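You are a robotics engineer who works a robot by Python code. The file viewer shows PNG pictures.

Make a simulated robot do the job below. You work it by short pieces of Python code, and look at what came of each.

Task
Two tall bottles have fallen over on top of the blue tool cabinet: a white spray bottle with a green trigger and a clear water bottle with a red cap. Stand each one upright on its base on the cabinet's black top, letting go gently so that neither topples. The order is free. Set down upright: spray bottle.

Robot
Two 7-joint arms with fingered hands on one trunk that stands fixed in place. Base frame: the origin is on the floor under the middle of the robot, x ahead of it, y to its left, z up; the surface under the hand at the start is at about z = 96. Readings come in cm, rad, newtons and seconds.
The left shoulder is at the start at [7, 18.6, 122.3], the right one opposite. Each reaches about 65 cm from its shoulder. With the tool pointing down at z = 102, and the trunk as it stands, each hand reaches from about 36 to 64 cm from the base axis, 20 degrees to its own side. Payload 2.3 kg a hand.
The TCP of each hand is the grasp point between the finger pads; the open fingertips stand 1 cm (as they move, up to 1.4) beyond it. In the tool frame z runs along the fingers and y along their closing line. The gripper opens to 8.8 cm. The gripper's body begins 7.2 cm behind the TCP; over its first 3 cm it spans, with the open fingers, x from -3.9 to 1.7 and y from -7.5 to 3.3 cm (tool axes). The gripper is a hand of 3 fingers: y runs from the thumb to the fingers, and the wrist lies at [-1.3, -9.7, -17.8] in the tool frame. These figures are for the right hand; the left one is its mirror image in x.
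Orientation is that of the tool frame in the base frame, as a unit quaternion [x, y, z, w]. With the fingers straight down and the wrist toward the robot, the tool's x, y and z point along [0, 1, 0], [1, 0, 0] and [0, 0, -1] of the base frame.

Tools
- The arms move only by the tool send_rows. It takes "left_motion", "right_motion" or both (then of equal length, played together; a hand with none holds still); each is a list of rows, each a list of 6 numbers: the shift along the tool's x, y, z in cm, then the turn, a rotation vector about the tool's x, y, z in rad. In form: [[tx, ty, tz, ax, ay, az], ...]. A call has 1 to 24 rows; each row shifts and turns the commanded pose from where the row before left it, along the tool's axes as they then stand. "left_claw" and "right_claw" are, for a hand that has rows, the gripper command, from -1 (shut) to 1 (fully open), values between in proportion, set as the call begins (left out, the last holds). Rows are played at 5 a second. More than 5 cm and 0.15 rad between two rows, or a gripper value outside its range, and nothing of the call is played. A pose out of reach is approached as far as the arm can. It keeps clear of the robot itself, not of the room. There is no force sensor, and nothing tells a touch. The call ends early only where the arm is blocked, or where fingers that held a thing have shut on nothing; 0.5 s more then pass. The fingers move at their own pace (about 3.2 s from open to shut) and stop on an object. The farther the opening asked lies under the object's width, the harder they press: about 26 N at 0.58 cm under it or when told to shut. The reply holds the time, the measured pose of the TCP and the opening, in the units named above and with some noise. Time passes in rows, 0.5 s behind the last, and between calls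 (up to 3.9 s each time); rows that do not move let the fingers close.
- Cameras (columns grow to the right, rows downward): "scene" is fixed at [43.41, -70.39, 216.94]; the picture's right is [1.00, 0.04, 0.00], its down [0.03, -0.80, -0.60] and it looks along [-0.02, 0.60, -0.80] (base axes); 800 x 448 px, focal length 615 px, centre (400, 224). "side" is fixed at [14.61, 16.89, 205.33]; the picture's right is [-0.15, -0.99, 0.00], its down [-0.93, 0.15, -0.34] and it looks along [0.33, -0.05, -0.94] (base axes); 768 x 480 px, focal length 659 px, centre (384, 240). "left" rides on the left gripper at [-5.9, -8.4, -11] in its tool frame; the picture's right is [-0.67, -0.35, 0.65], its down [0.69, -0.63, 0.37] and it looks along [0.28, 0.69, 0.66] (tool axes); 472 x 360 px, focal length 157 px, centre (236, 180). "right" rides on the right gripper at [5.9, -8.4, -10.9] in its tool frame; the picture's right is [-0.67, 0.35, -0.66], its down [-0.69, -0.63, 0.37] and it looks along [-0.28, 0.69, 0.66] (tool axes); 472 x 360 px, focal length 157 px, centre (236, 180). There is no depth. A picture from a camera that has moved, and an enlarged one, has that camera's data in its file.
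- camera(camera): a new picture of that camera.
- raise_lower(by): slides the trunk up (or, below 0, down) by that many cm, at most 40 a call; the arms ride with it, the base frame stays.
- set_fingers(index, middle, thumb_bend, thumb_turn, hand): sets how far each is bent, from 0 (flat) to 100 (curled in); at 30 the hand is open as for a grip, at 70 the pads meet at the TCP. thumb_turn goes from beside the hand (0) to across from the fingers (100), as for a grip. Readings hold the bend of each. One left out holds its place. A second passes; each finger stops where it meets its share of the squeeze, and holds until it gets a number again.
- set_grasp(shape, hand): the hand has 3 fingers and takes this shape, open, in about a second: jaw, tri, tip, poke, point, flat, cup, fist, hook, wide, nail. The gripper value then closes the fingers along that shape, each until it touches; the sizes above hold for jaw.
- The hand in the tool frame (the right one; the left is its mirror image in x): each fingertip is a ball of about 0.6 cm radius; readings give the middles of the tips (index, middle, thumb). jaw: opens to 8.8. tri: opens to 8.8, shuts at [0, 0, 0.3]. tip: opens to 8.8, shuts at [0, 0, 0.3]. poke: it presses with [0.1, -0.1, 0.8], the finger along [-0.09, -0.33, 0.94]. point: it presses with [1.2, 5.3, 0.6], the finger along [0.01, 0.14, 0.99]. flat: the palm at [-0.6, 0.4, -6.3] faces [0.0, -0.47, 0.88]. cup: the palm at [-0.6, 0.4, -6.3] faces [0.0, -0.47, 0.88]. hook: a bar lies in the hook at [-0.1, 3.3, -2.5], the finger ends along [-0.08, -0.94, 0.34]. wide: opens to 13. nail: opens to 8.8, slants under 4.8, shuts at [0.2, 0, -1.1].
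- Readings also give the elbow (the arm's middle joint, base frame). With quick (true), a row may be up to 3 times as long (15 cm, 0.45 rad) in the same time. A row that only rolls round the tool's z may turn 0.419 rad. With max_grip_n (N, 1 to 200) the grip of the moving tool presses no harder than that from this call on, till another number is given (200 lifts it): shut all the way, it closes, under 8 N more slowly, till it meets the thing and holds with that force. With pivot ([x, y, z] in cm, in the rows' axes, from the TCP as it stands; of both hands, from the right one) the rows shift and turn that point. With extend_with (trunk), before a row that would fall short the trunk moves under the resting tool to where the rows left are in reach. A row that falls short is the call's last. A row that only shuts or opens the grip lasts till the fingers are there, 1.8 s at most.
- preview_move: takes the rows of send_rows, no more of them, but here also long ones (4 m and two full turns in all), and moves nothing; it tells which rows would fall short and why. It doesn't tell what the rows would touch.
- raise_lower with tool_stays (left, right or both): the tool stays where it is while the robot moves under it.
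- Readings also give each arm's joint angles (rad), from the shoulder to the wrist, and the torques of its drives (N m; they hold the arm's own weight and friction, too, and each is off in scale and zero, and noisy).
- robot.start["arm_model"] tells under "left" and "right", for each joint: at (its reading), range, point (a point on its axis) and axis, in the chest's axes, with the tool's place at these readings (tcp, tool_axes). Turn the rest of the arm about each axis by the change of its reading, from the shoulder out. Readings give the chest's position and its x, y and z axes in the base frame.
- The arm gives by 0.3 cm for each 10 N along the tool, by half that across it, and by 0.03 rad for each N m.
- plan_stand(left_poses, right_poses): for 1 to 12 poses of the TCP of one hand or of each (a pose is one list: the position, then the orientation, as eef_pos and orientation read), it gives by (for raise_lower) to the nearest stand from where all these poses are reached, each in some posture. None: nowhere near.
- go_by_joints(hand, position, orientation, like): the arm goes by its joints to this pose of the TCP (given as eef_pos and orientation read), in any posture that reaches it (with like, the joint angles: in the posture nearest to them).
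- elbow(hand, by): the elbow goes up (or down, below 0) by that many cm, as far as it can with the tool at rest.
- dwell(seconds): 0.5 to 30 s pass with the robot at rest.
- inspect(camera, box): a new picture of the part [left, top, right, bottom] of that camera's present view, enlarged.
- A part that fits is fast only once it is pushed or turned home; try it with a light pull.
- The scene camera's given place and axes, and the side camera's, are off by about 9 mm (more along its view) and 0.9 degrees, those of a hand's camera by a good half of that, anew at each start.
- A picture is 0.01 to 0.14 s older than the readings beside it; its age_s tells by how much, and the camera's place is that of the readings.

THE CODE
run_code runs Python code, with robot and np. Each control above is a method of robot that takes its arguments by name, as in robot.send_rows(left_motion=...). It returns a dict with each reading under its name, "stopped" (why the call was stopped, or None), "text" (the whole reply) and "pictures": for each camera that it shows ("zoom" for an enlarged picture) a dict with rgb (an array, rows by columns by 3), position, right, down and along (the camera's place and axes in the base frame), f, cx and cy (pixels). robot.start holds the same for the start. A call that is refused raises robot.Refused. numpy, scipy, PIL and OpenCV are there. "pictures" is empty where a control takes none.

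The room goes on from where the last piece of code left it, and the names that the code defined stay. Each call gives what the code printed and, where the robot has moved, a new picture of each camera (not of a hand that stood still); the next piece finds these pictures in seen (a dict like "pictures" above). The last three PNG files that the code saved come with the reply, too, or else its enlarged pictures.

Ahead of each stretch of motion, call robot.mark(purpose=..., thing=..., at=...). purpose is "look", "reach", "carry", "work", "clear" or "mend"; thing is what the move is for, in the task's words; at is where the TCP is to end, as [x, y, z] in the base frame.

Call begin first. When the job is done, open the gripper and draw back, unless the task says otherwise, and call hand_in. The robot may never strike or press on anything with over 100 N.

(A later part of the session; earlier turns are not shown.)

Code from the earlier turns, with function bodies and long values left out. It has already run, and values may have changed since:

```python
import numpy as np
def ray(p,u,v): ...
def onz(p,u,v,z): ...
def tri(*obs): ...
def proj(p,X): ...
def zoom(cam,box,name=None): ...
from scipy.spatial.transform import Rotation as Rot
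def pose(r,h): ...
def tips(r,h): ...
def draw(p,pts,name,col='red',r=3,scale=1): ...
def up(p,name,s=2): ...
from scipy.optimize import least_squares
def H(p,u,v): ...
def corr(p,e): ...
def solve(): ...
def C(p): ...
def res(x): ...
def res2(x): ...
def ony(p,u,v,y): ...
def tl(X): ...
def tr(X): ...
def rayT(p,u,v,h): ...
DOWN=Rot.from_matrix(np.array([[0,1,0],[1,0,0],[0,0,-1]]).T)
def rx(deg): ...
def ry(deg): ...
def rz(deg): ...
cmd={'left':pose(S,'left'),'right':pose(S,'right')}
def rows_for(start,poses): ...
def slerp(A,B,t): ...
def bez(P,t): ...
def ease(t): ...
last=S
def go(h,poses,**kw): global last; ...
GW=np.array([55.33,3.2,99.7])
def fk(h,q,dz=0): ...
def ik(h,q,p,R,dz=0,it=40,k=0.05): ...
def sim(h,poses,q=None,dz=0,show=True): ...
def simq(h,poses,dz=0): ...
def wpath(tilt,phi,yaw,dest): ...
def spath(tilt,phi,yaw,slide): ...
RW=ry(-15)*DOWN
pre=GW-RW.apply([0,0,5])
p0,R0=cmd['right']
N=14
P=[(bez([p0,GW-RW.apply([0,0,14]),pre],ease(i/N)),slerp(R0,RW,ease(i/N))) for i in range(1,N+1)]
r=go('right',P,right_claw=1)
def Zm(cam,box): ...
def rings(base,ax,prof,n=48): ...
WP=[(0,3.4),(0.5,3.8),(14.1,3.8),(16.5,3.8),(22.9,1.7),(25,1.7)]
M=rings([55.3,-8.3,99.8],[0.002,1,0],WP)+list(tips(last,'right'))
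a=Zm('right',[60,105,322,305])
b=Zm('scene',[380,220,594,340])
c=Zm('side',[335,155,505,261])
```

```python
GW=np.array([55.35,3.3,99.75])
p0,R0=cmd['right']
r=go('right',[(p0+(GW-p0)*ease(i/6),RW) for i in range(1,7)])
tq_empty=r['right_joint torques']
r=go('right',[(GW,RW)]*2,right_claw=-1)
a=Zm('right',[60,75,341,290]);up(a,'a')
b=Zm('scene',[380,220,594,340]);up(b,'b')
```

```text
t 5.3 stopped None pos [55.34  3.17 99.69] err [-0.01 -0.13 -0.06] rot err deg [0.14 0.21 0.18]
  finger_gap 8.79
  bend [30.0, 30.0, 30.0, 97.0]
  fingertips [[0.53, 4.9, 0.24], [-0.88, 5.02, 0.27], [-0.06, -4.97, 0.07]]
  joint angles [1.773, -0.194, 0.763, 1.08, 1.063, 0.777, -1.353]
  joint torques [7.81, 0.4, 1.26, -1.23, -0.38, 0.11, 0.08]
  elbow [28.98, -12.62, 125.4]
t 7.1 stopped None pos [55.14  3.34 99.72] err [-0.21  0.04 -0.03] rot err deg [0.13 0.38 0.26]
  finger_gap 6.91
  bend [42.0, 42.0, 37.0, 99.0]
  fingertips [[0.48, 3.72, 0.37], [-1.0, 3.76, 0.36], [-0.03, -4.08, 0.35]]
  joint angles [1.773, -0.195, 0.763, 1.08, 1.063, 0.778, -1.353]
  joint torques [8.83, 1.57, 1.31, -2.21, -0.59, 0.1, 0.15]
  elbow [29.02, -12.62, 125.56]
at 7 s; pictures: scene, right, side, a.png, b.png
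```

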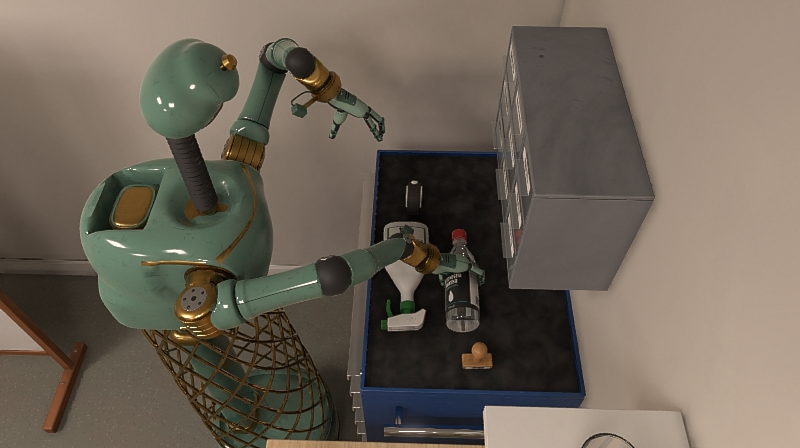

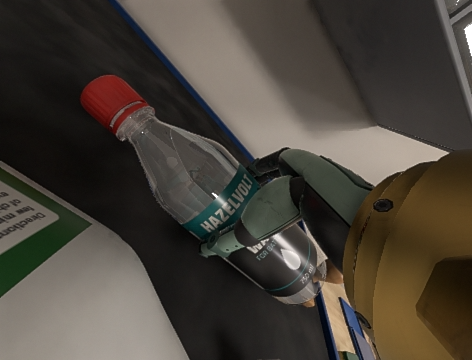

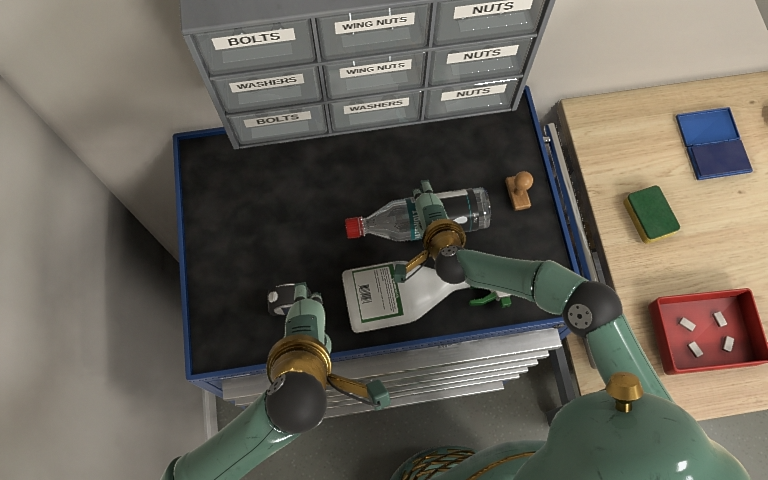

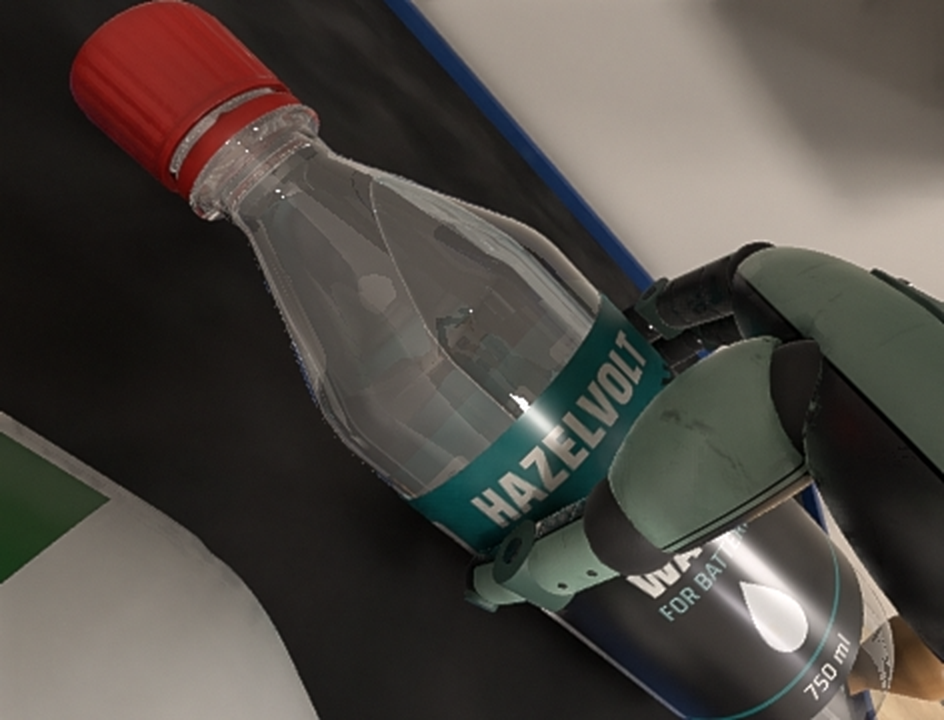

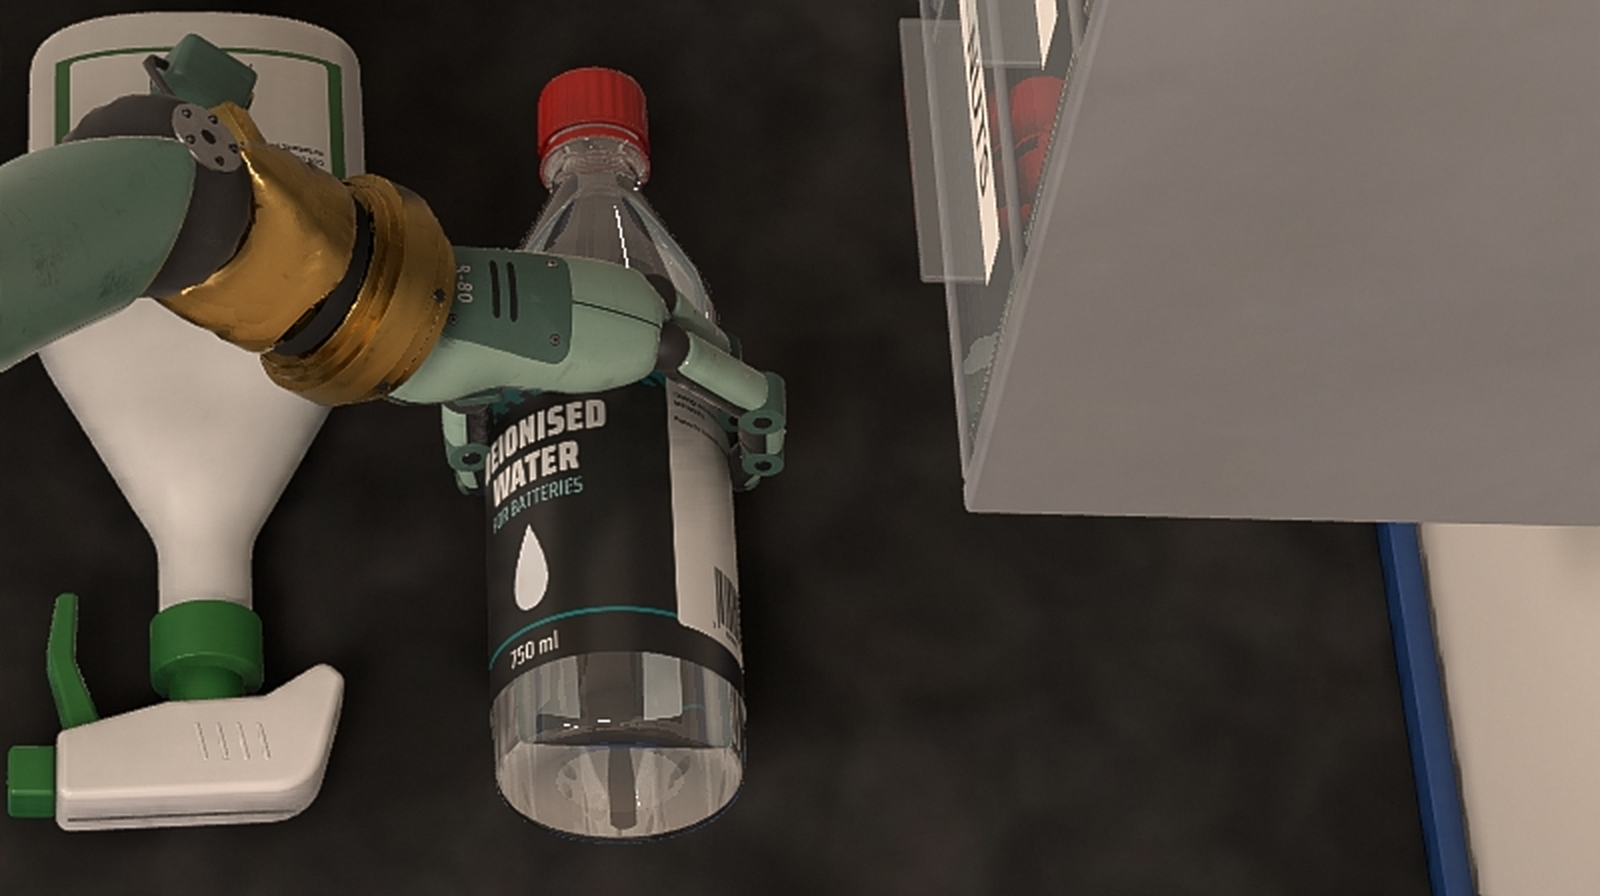

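```python
ref_r=a
dest=np.array([54.0,-1.0])
N=24;P=[]
for i in range(1,N+1):
    t=i/N;s=ease(max(0,(i-1.5)/(N-1.5)));th=np.pi/2*s
    cl=1.3*ease(min(1,i/5))-0.3*ease(t)
    xy=GW[:2]+(dest-GW[:2])*s
    P.append((np.r_[xy,95.95+11.25*np.sin(th)+3.8*np.cos(th)+cl],rz(-12*s)*rx(90*s)*RW))
print(robot.preview_move(right_motion=rows_for(cmd['right'],P))['text'])
robot.mark(purpose='carry',thing='water bottle',at=[54.0,-1.0,107.2])
r=go('right',P)
a=Zm('right',[60,75,341,290]);up(a,'a')
b=Zm('scene',[350,200,582,330]);up(b,'b')
c=Zm('side',[350,135,574,275]);up(c,'c')
```

```text
every row is in reach
right fingertips at the last pose, as now bent (base frame): [[57.4, -2.4, 108.7], [57.3, -2.5, 107.2], [50.4, 1.0, 108.2]]
t 12.4 stopped None pos [ 53.81  -1.09 108.11] err [-0.19 -0.09 -0.09] rot err deg [0.05 0.22 0.29]
  finger_gap 6.79
  bend [43.0, 42.0, 37.0, 99.0]
  fingertips [[0.41, 3.62, 0.3], [-1.0, 3.76, 0.36], [-0.12, -4.1, 0.33]]
  joint angles [0.986, 0.592, 1.728, 1.62, -0.728, 0.586, 0.283]
  joint torques [9.57, -0.29, 5.48, 2.99, -0.76, 0.61, 0.16]
  elbow [24.25, -29.3, 111.51]
at 12 s; pictures: scene, right, side, a.png, b.png, c.png
```

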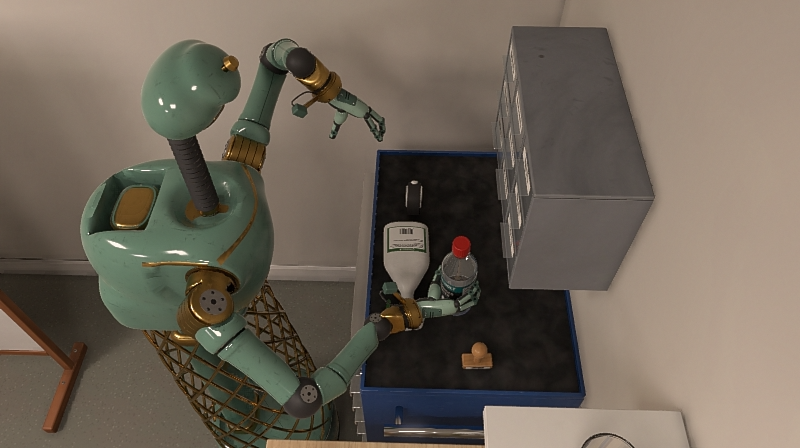

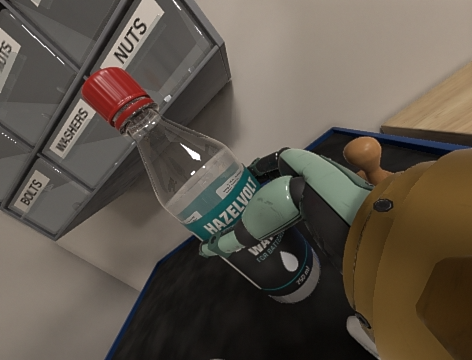

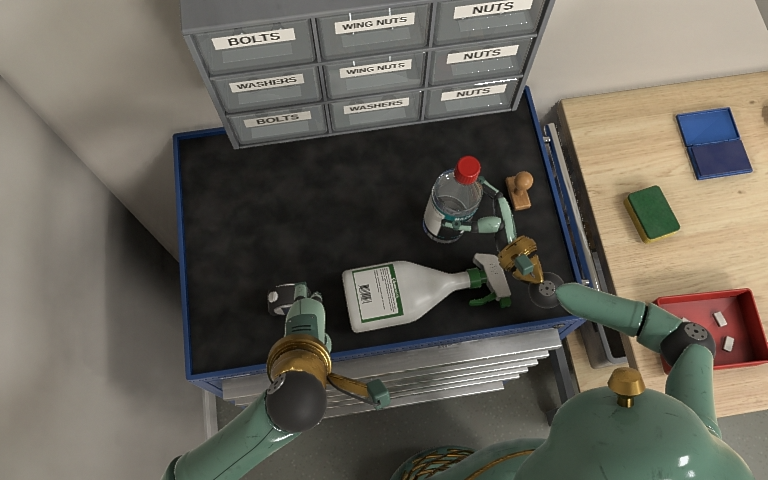

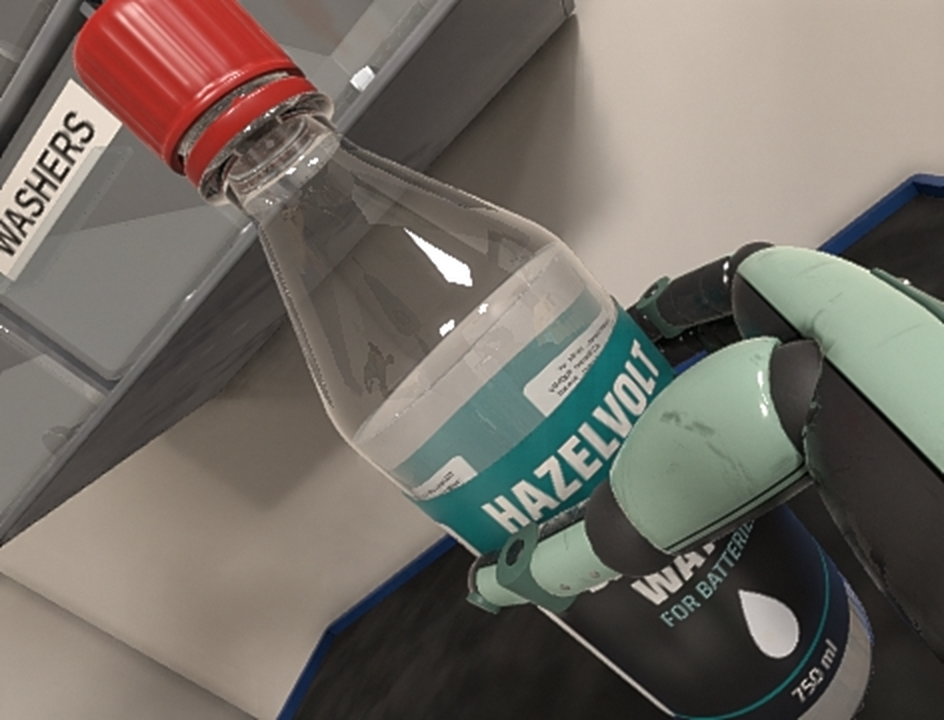

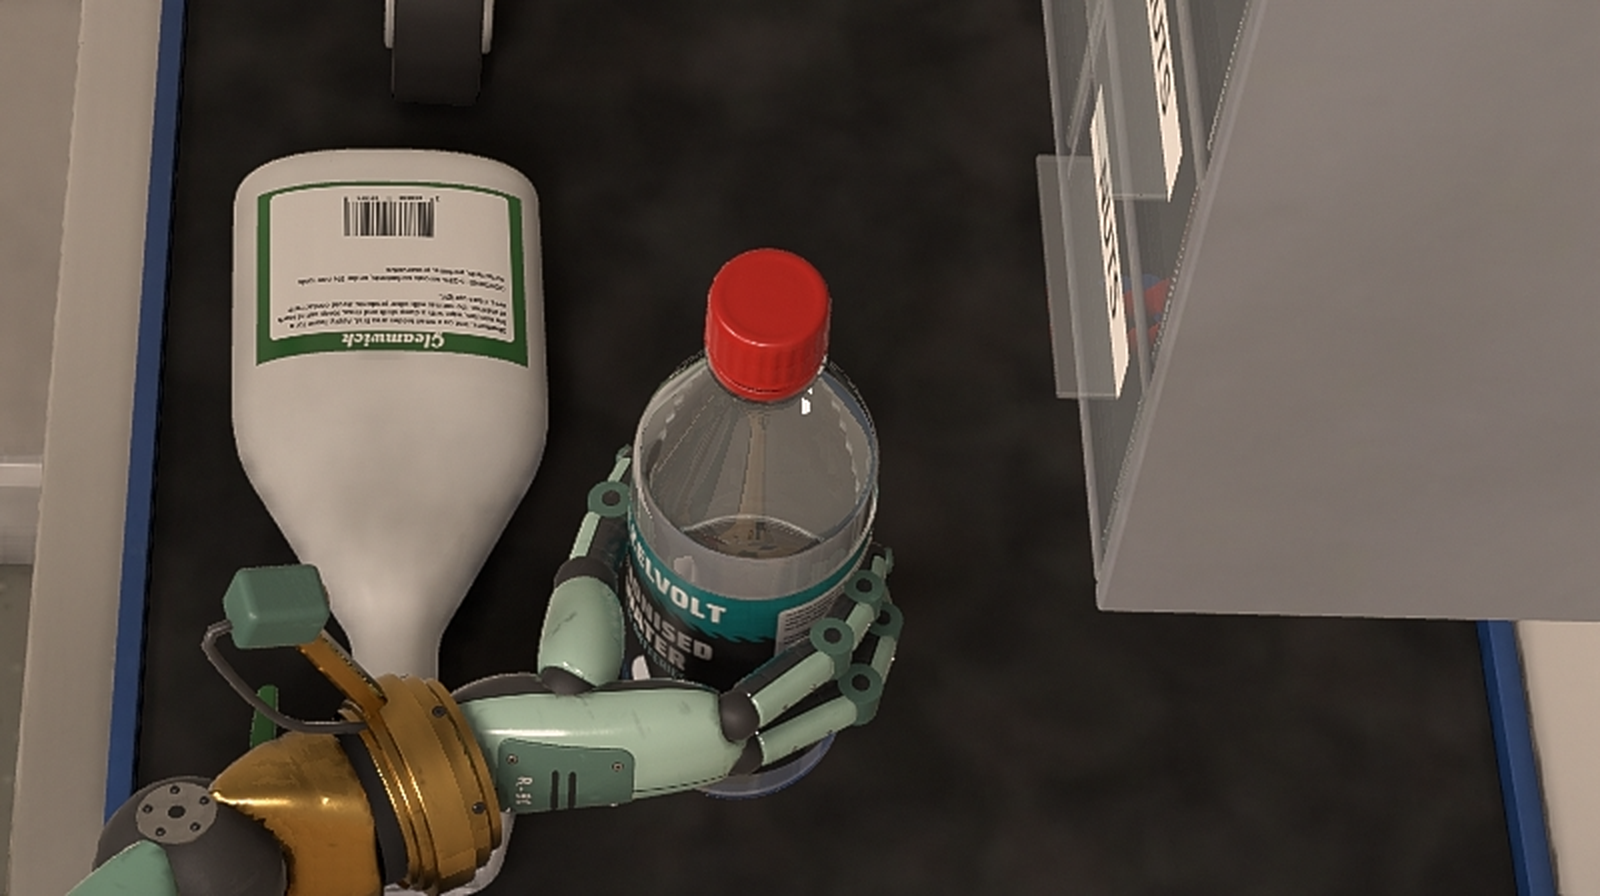

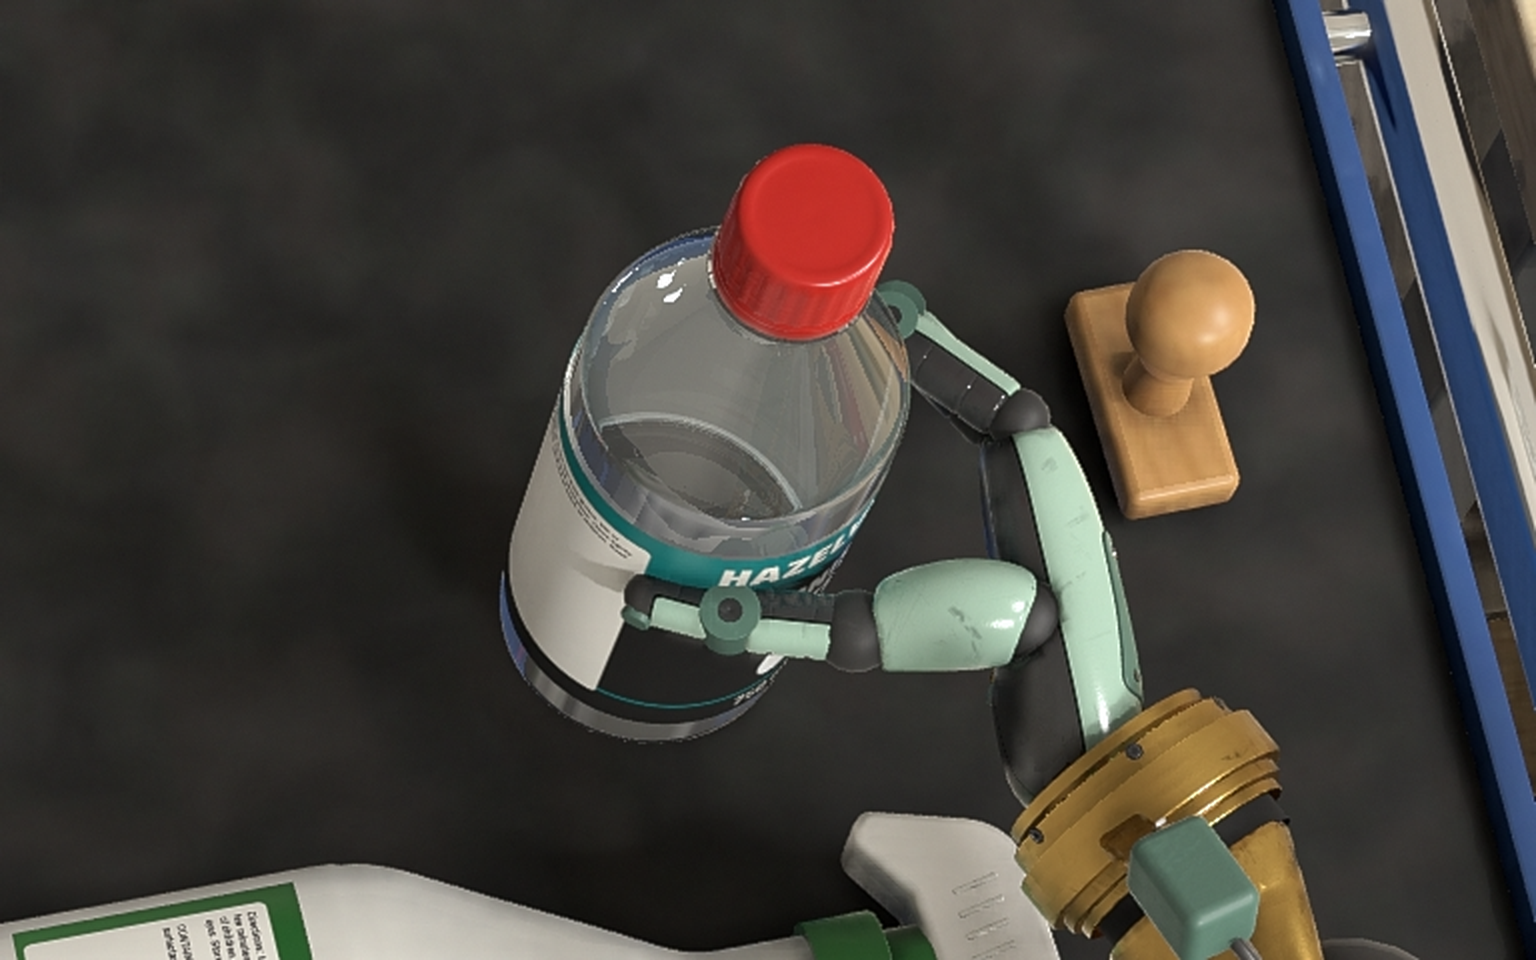

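```python
def sd_cyl(h,rad,h0,h1,r,rr):
    d=np.stack([rad-(r-rr),abs(h-(h0+h1)/2)-((h1-h0)/2-rr)],-1)
    return np.linalg.norm(np.maximum(d,0),axis=-1)+np.minimum(d.max(-1),0)-rr
def wfit(obs,x0):
    def res(x):
        b=x[:3];ax=np.array([x[3],x[4],1]);ax/=np.linalg.norm(ax);out=[]
        for part,(p,u,v) in obs:
            o,d=ray(C(p),u,v);t0=(b+12*ax-o)@d
            Q=o+np.linspace(t0-18,t0+18,3000)[:,None]*d-b
            h=Q@ax;rad=np.linalg.norm(Q-h[:,None]*ax,axis=1)
            out.append((sd_cyl(h,rad,0,16,3.8,.45) if part=='b' else sd_cyl(h,rad,22.3,24.5,1.7,.2)).min())
        return out
    s=least_squares(res,x0,diff_step=1e-4,x_scale=[1,1,1,.05,.05]);return s
obs=[('c',H(a,74,55)),('c',H(a,125,124)),('c',H(a,270,36)),('c',H(a,88,20)),
('c',H(b,768,248)),('c',H(b,706,320)),('c',H(b,831,310)),
('c',H(c,815,143)),('c',H(c,894,220)),('c',H(c,728,210)),('c',H(c,877,280)),
('b',H(a,410,497)),('b',H(a,624,310)),('b',H(a,620,680)),('b',H(a,830,555)),
('b',H(b,735,797)),('b',H(b,810,768)),('b',H(b,630,520)),('b',H(b,876,510)),
('b',H(c,560,400)),('b',H(c,512,545)),('b',H(c,500,610)),('b',H(c,545,703)),('b',H(c,650,742)),('b',H(c,735,715)),('b',H(c,878,498))]
s=wfit(obs,[53.6,-0.8,97,0.01,0.01]);print(s.x[:3],np.degrees(s.x[3:]),s.fun)
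WF=s.x
WP=[(0,3.4),(0.45,3.8),(13.8,3.8),(16,3.8),(22.4,1.7),(24.4,1.65)]
M=rings(WF[:3],[WF[3],WF[4],1],WP)
a2=Zm('right',[150,170,360,330]);draw(C(a2),M,'a',r=1.5,scale=2,col='yellow')
draw(C(c),M,'c',r=1.5,scale=2,col='yellow')
```

```text
[54.01 -0.48 97.27] [-1.95 -3.33] [-0.02 -0.05  0.04  0.01 -0.12  0.05 -0.02 -0.1  -0.16  0.1  -0.05 -0.22  0.01 -0.03  0.1  -0.03 -0.28 -0.1  -0.2   0.   -0.06 -0.02  0.02 -0.07 -0.1   0.07]
at 12 s; pictures: a.png, c.png
```

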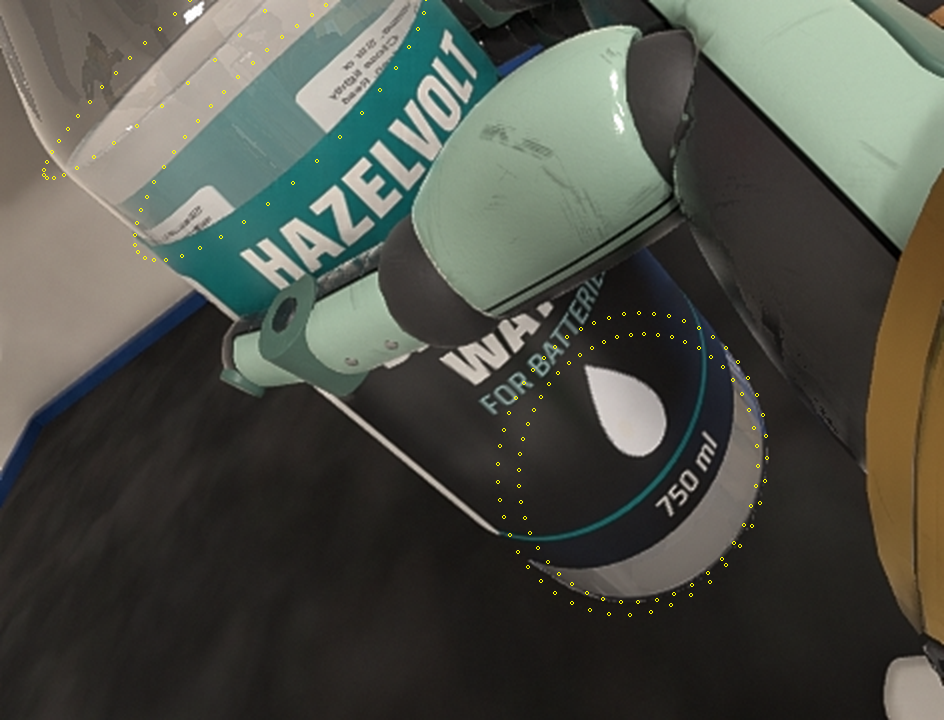

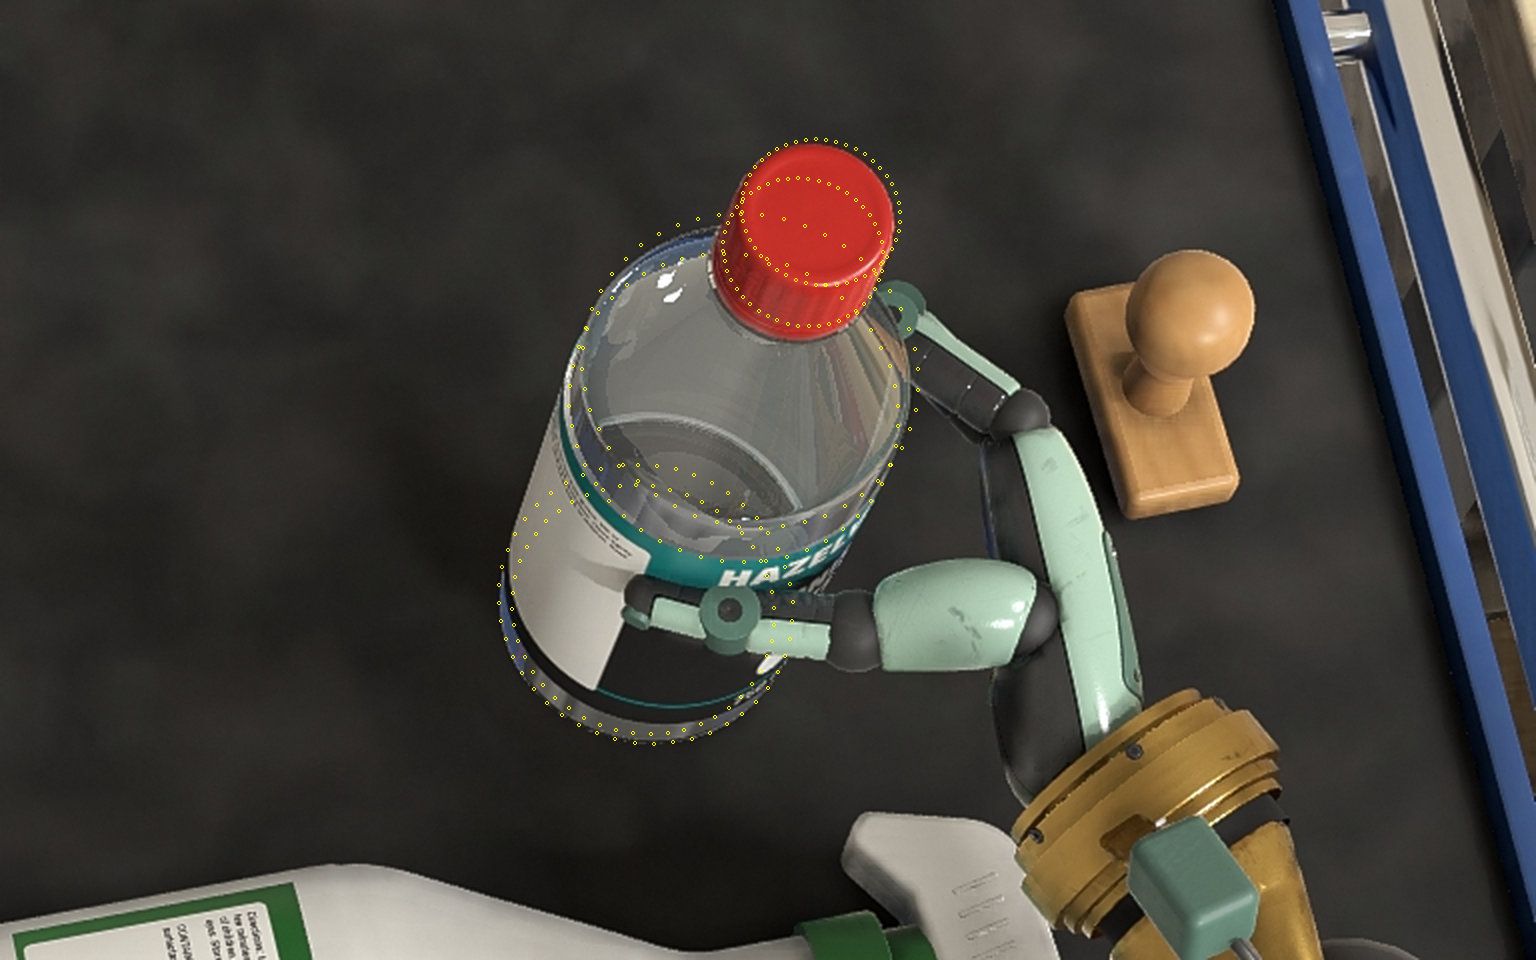

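```python
def wfit(obs,x0):
    def res(x):
        b=x[:3];ax=np.array([x[3],x[4],1]);ax/=np.linalg.norm(ax);out=[]
        for part,(p,u,v) in obs:
            o,d=ray(C(p),u,v);t0=(b+12*ax-o)@d
            Q=o+np.linspace(t0-18,t0+18,3000)[:,None]*d-b
            h=Q@ax;rad=np.linalg.norm(Q-h[:,None]*ax,axis=1)
            out.append((sd_cyl(h,rad,0,16,3.77,1.0) if part=='b' else sd_cyl(h,rad,22.4,24.6,1.68,.25)).min())
        return out
    return least_squares(res,x0,diff_step=1e-4,x_scale=[1,1,1,.05,.05])
s=wfit(obs,WF);print(s.x[:3],np.degrees(s.x[3:]),s.fun);WF=s.x
ax=np.array([WF[3],WF[4],1]);ax/=np.linalg.norm(ax)
fix=Rot.from_rotvec(np.cross(ax,[0,0,1]))
p0,R0=cmd['right']
drop=float(np.clip(WF[2]-96,0.85,1.05));print('drop',drop)
P=[(p0-[0,0,drop*ease(i/9)],slerp(R0,fix*R0,ease(min(1,i/6)))) for i in range(1,10)]
r=go('right',P)
a=Zm('right',[60,75,341,290]);up(a,'a')
b=Zm('scene',[350,200,582,330]);up(b,'b')
c=Zm('side',[350,135,574,275]);up(c,'c')
```

```text
[53.95 -0.48 97.11] [-1.8  -3.28] [ 0.05 -0.03  0.06  0.09 -0.06  0.07 -0.   -0.03 -0.12  0.12 -0.03 -0.2   0.04 -0.02  0.13  0.1  -0.13 -0.11 -0.14  0.05  0.01  0.08  0.12  0.   -0.07  0.08]
drop 1.05
t 14.6 stopped None pos [ 53.9   -1.1  107.26] err [-0.1  -0.1   0.11] rot err deg [-0.01 -0.29  0.41]
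  finger_gap 6.88
  bend [42.0, 42.0, 37.0, 98.0]
  fingertips [[0.47, 3.5, 0.39], [-0.98, 3.66, 0.39], [0.14, -4.11, 0.29]]
  joint angles [1.028, 0.592, 1.676, 1.611, -0.649, 0.59, 0.216]
  joint torques [6.63, 0.1, 2.83, 1.2, -0.17, 0.17, 0.12]
  elbow [24.57, -29.34, 112.01]
at 15 s; pictures: scene, right, side, a.png, b.png, c.png
```

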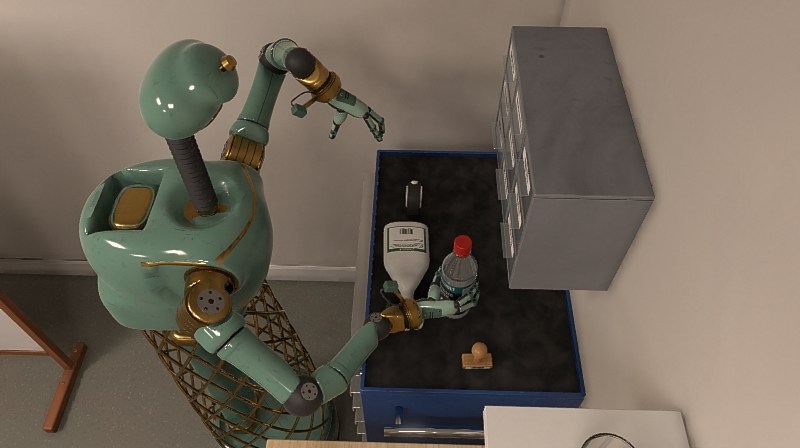

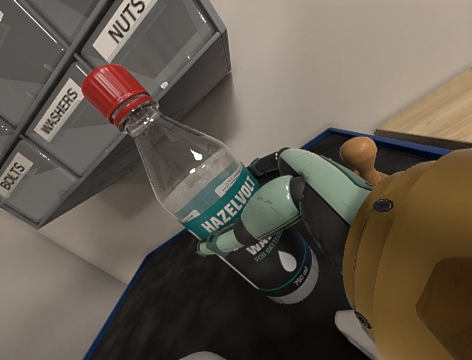

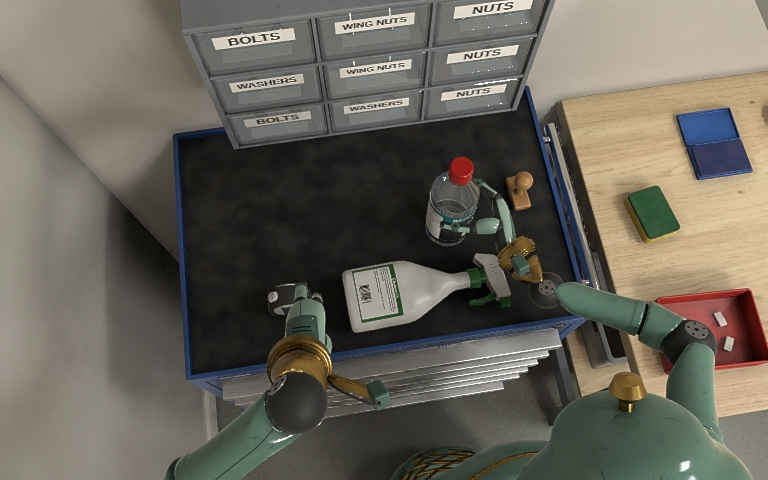

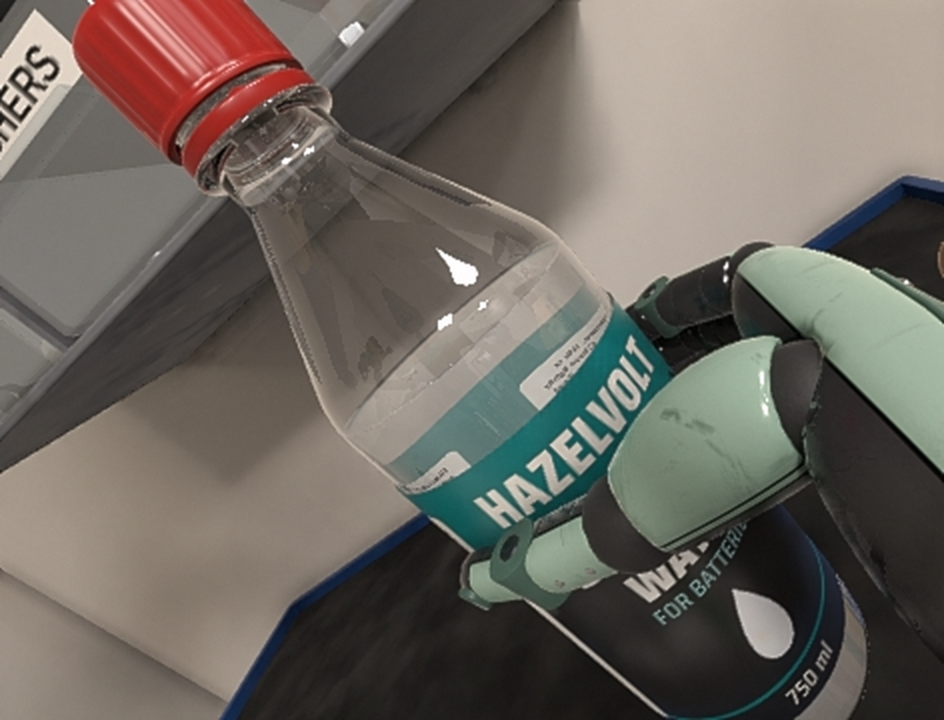

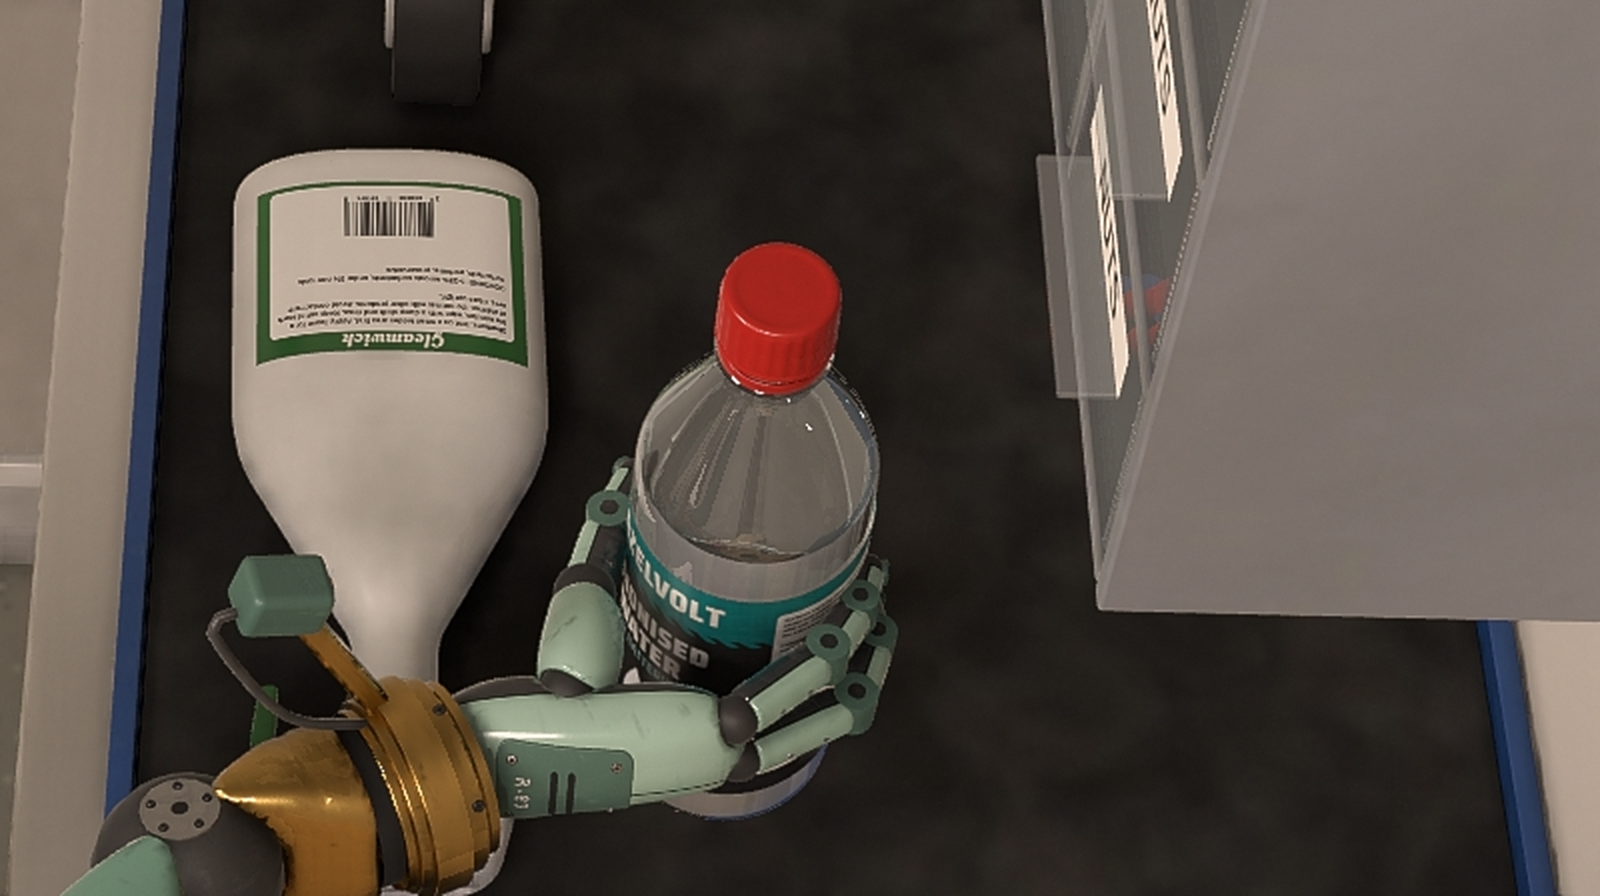

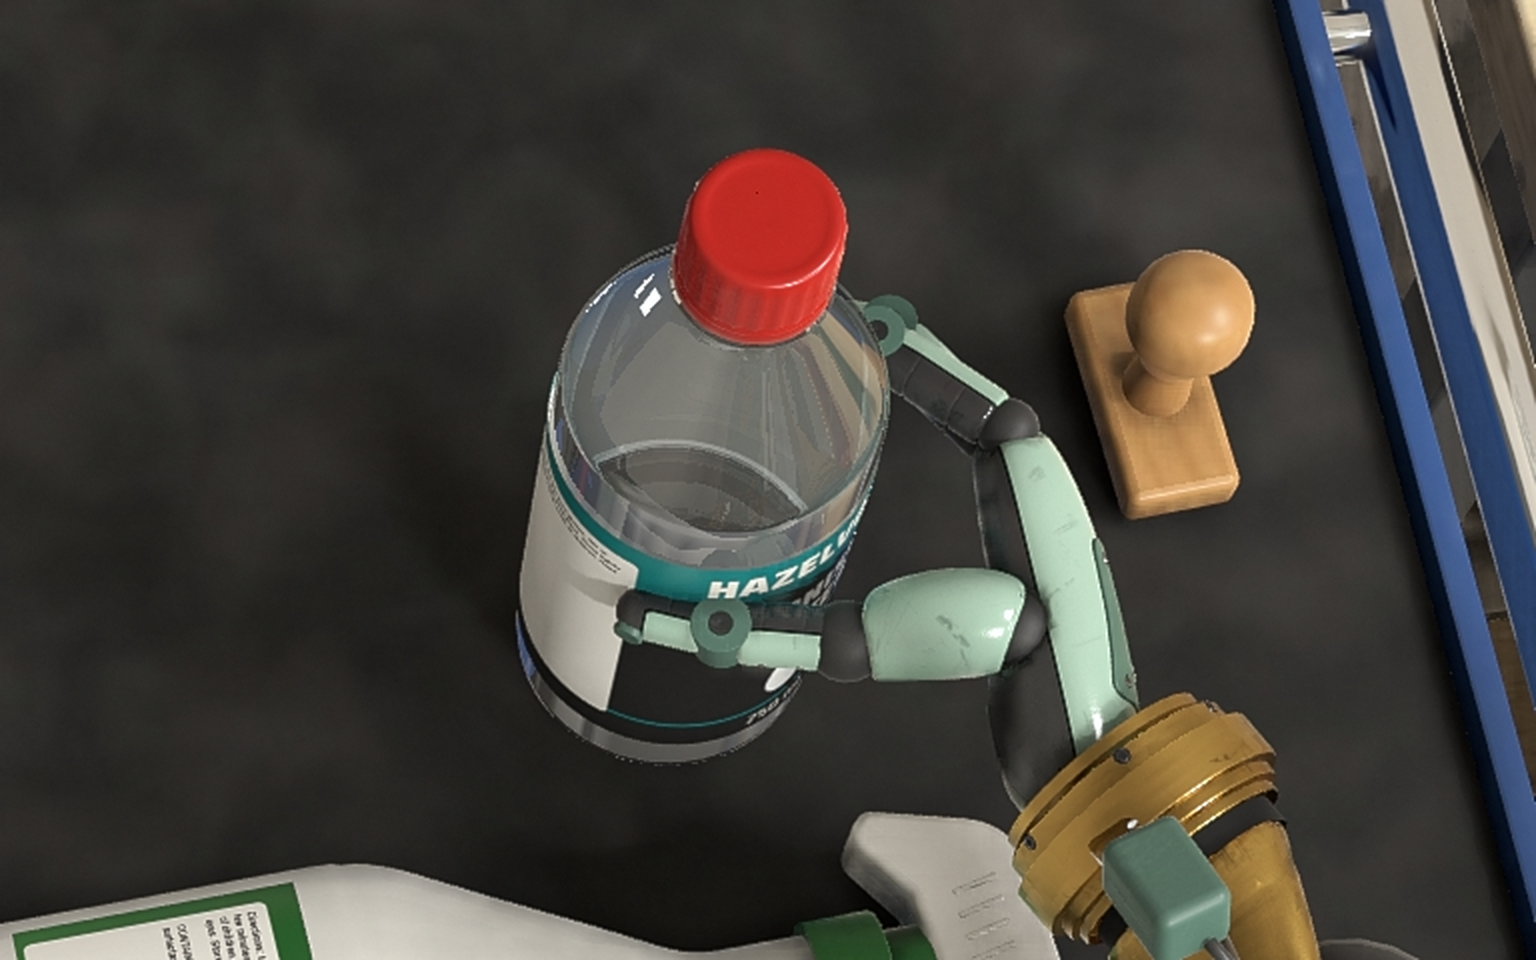

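```python
obs=[('c',H(a,71,45)),('c',H(a,122,117)),('c',H(a,270,33)),
('c',H(b,778,242)),('c',H(b,716,315)),('c',H(b,841,305)),
('c',H(c,768,149)),('c',H(c,847,225)),('c',H(c,683,220)),('c',H(c,836,285)),
('b',H(a,402,492)),('b',H(a,622,309)),('b',H(a,618,682)),('b',H(a,826,560)),
('b',H(b,725,821)),('b',H(b,805,786)),('b',H(b,629,525)),('b',H(b,875,515)),
('b',H(c,551,400)),('b',H(c,521,565)),('b',H(c,516,630)),('b',H(c,560,725)),('b',H(c,665,764)),('b',H(c,755,735)),('b',H(c,872,490))]
s=wfit(obs,WF);print(s.x[:3],np.degrees(s.x[3:]))
assert np.degrees(np.hypot(*s.x[3:]))<2
p0,R0=cmd['right'];end=np.array([45.5,-19,116.])
N=14
P=[(bez([p0,p0-R0.apply([0,0,14]),end],ease(i/N)),R0) for i in range(1,N+1)]
pv=robot.preview_move(right_motion=rows_for(cmd['right'],P))['text'];print(pv);assert 'every row' in pv
robot.mark(purpose='clear',thing='water bottle',at=end.tolist())
r=go('right',[(p0,R0)]*2,right_claw=1)
assert r['right_finger_gap']>8.5
r=go('right',P)
```

```text
[53.56 -0.94 96.24] [ 0.05 -0.19]
every row is in reach
right fingertips at the last pose, as now bent (base frame): [[48.8, -20.4, 116.4], [48.9, -20.5, 114.9], [41.9, -17.0, 116.0]]
t 16.1 stopped None pos [ 53.73  -1.13 107.23] err [-0.27 -0.13  0.08] rot err deg [ 0.04 -0.07  0.26]
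  finger_gap 8.77
  bend [30.0, 30.0, 30.0, 97.0]
  fingertips [[0.6, 4.93, 0.17], [-0.94, 5.08, 0.35], [-0.02, -5.02, 0.11]]
  joint angles [1.026, 0.59, 1.676, 1.606, -0.649, 0.588, 0.218]
  joint torques [6.02, 0.5, 2.91, 1.54, -0.36, 0.2, 0.02]
  elbow [24.43, -29.42, 112.38]
t 19.9 stopped None pos [ 45.48 -19.15 115.89] err [-0.02 -0.15 -0.11] rot err deg [ 0.11 -0.03  0.33]
  finger_gap 8.76
  bend [30.0, 30.0, 30.0, 97.0]
  fingertips [[0.51, 4.99, 0.23], [-0.94, 5.08, 0.35], [-0.02, -5.02, 0.11]]
  joint angles [1.004, 1.497, 1.862, 2.135, -0.867, 0.248, 0.672]
  joint torques [3.79, 2.64, 2.68, 0.75, -0.17, 0.43, -0.02]
  elbow [10.61, -41.26, 120.76]
at 20 s; pictures: scene, right, side
```

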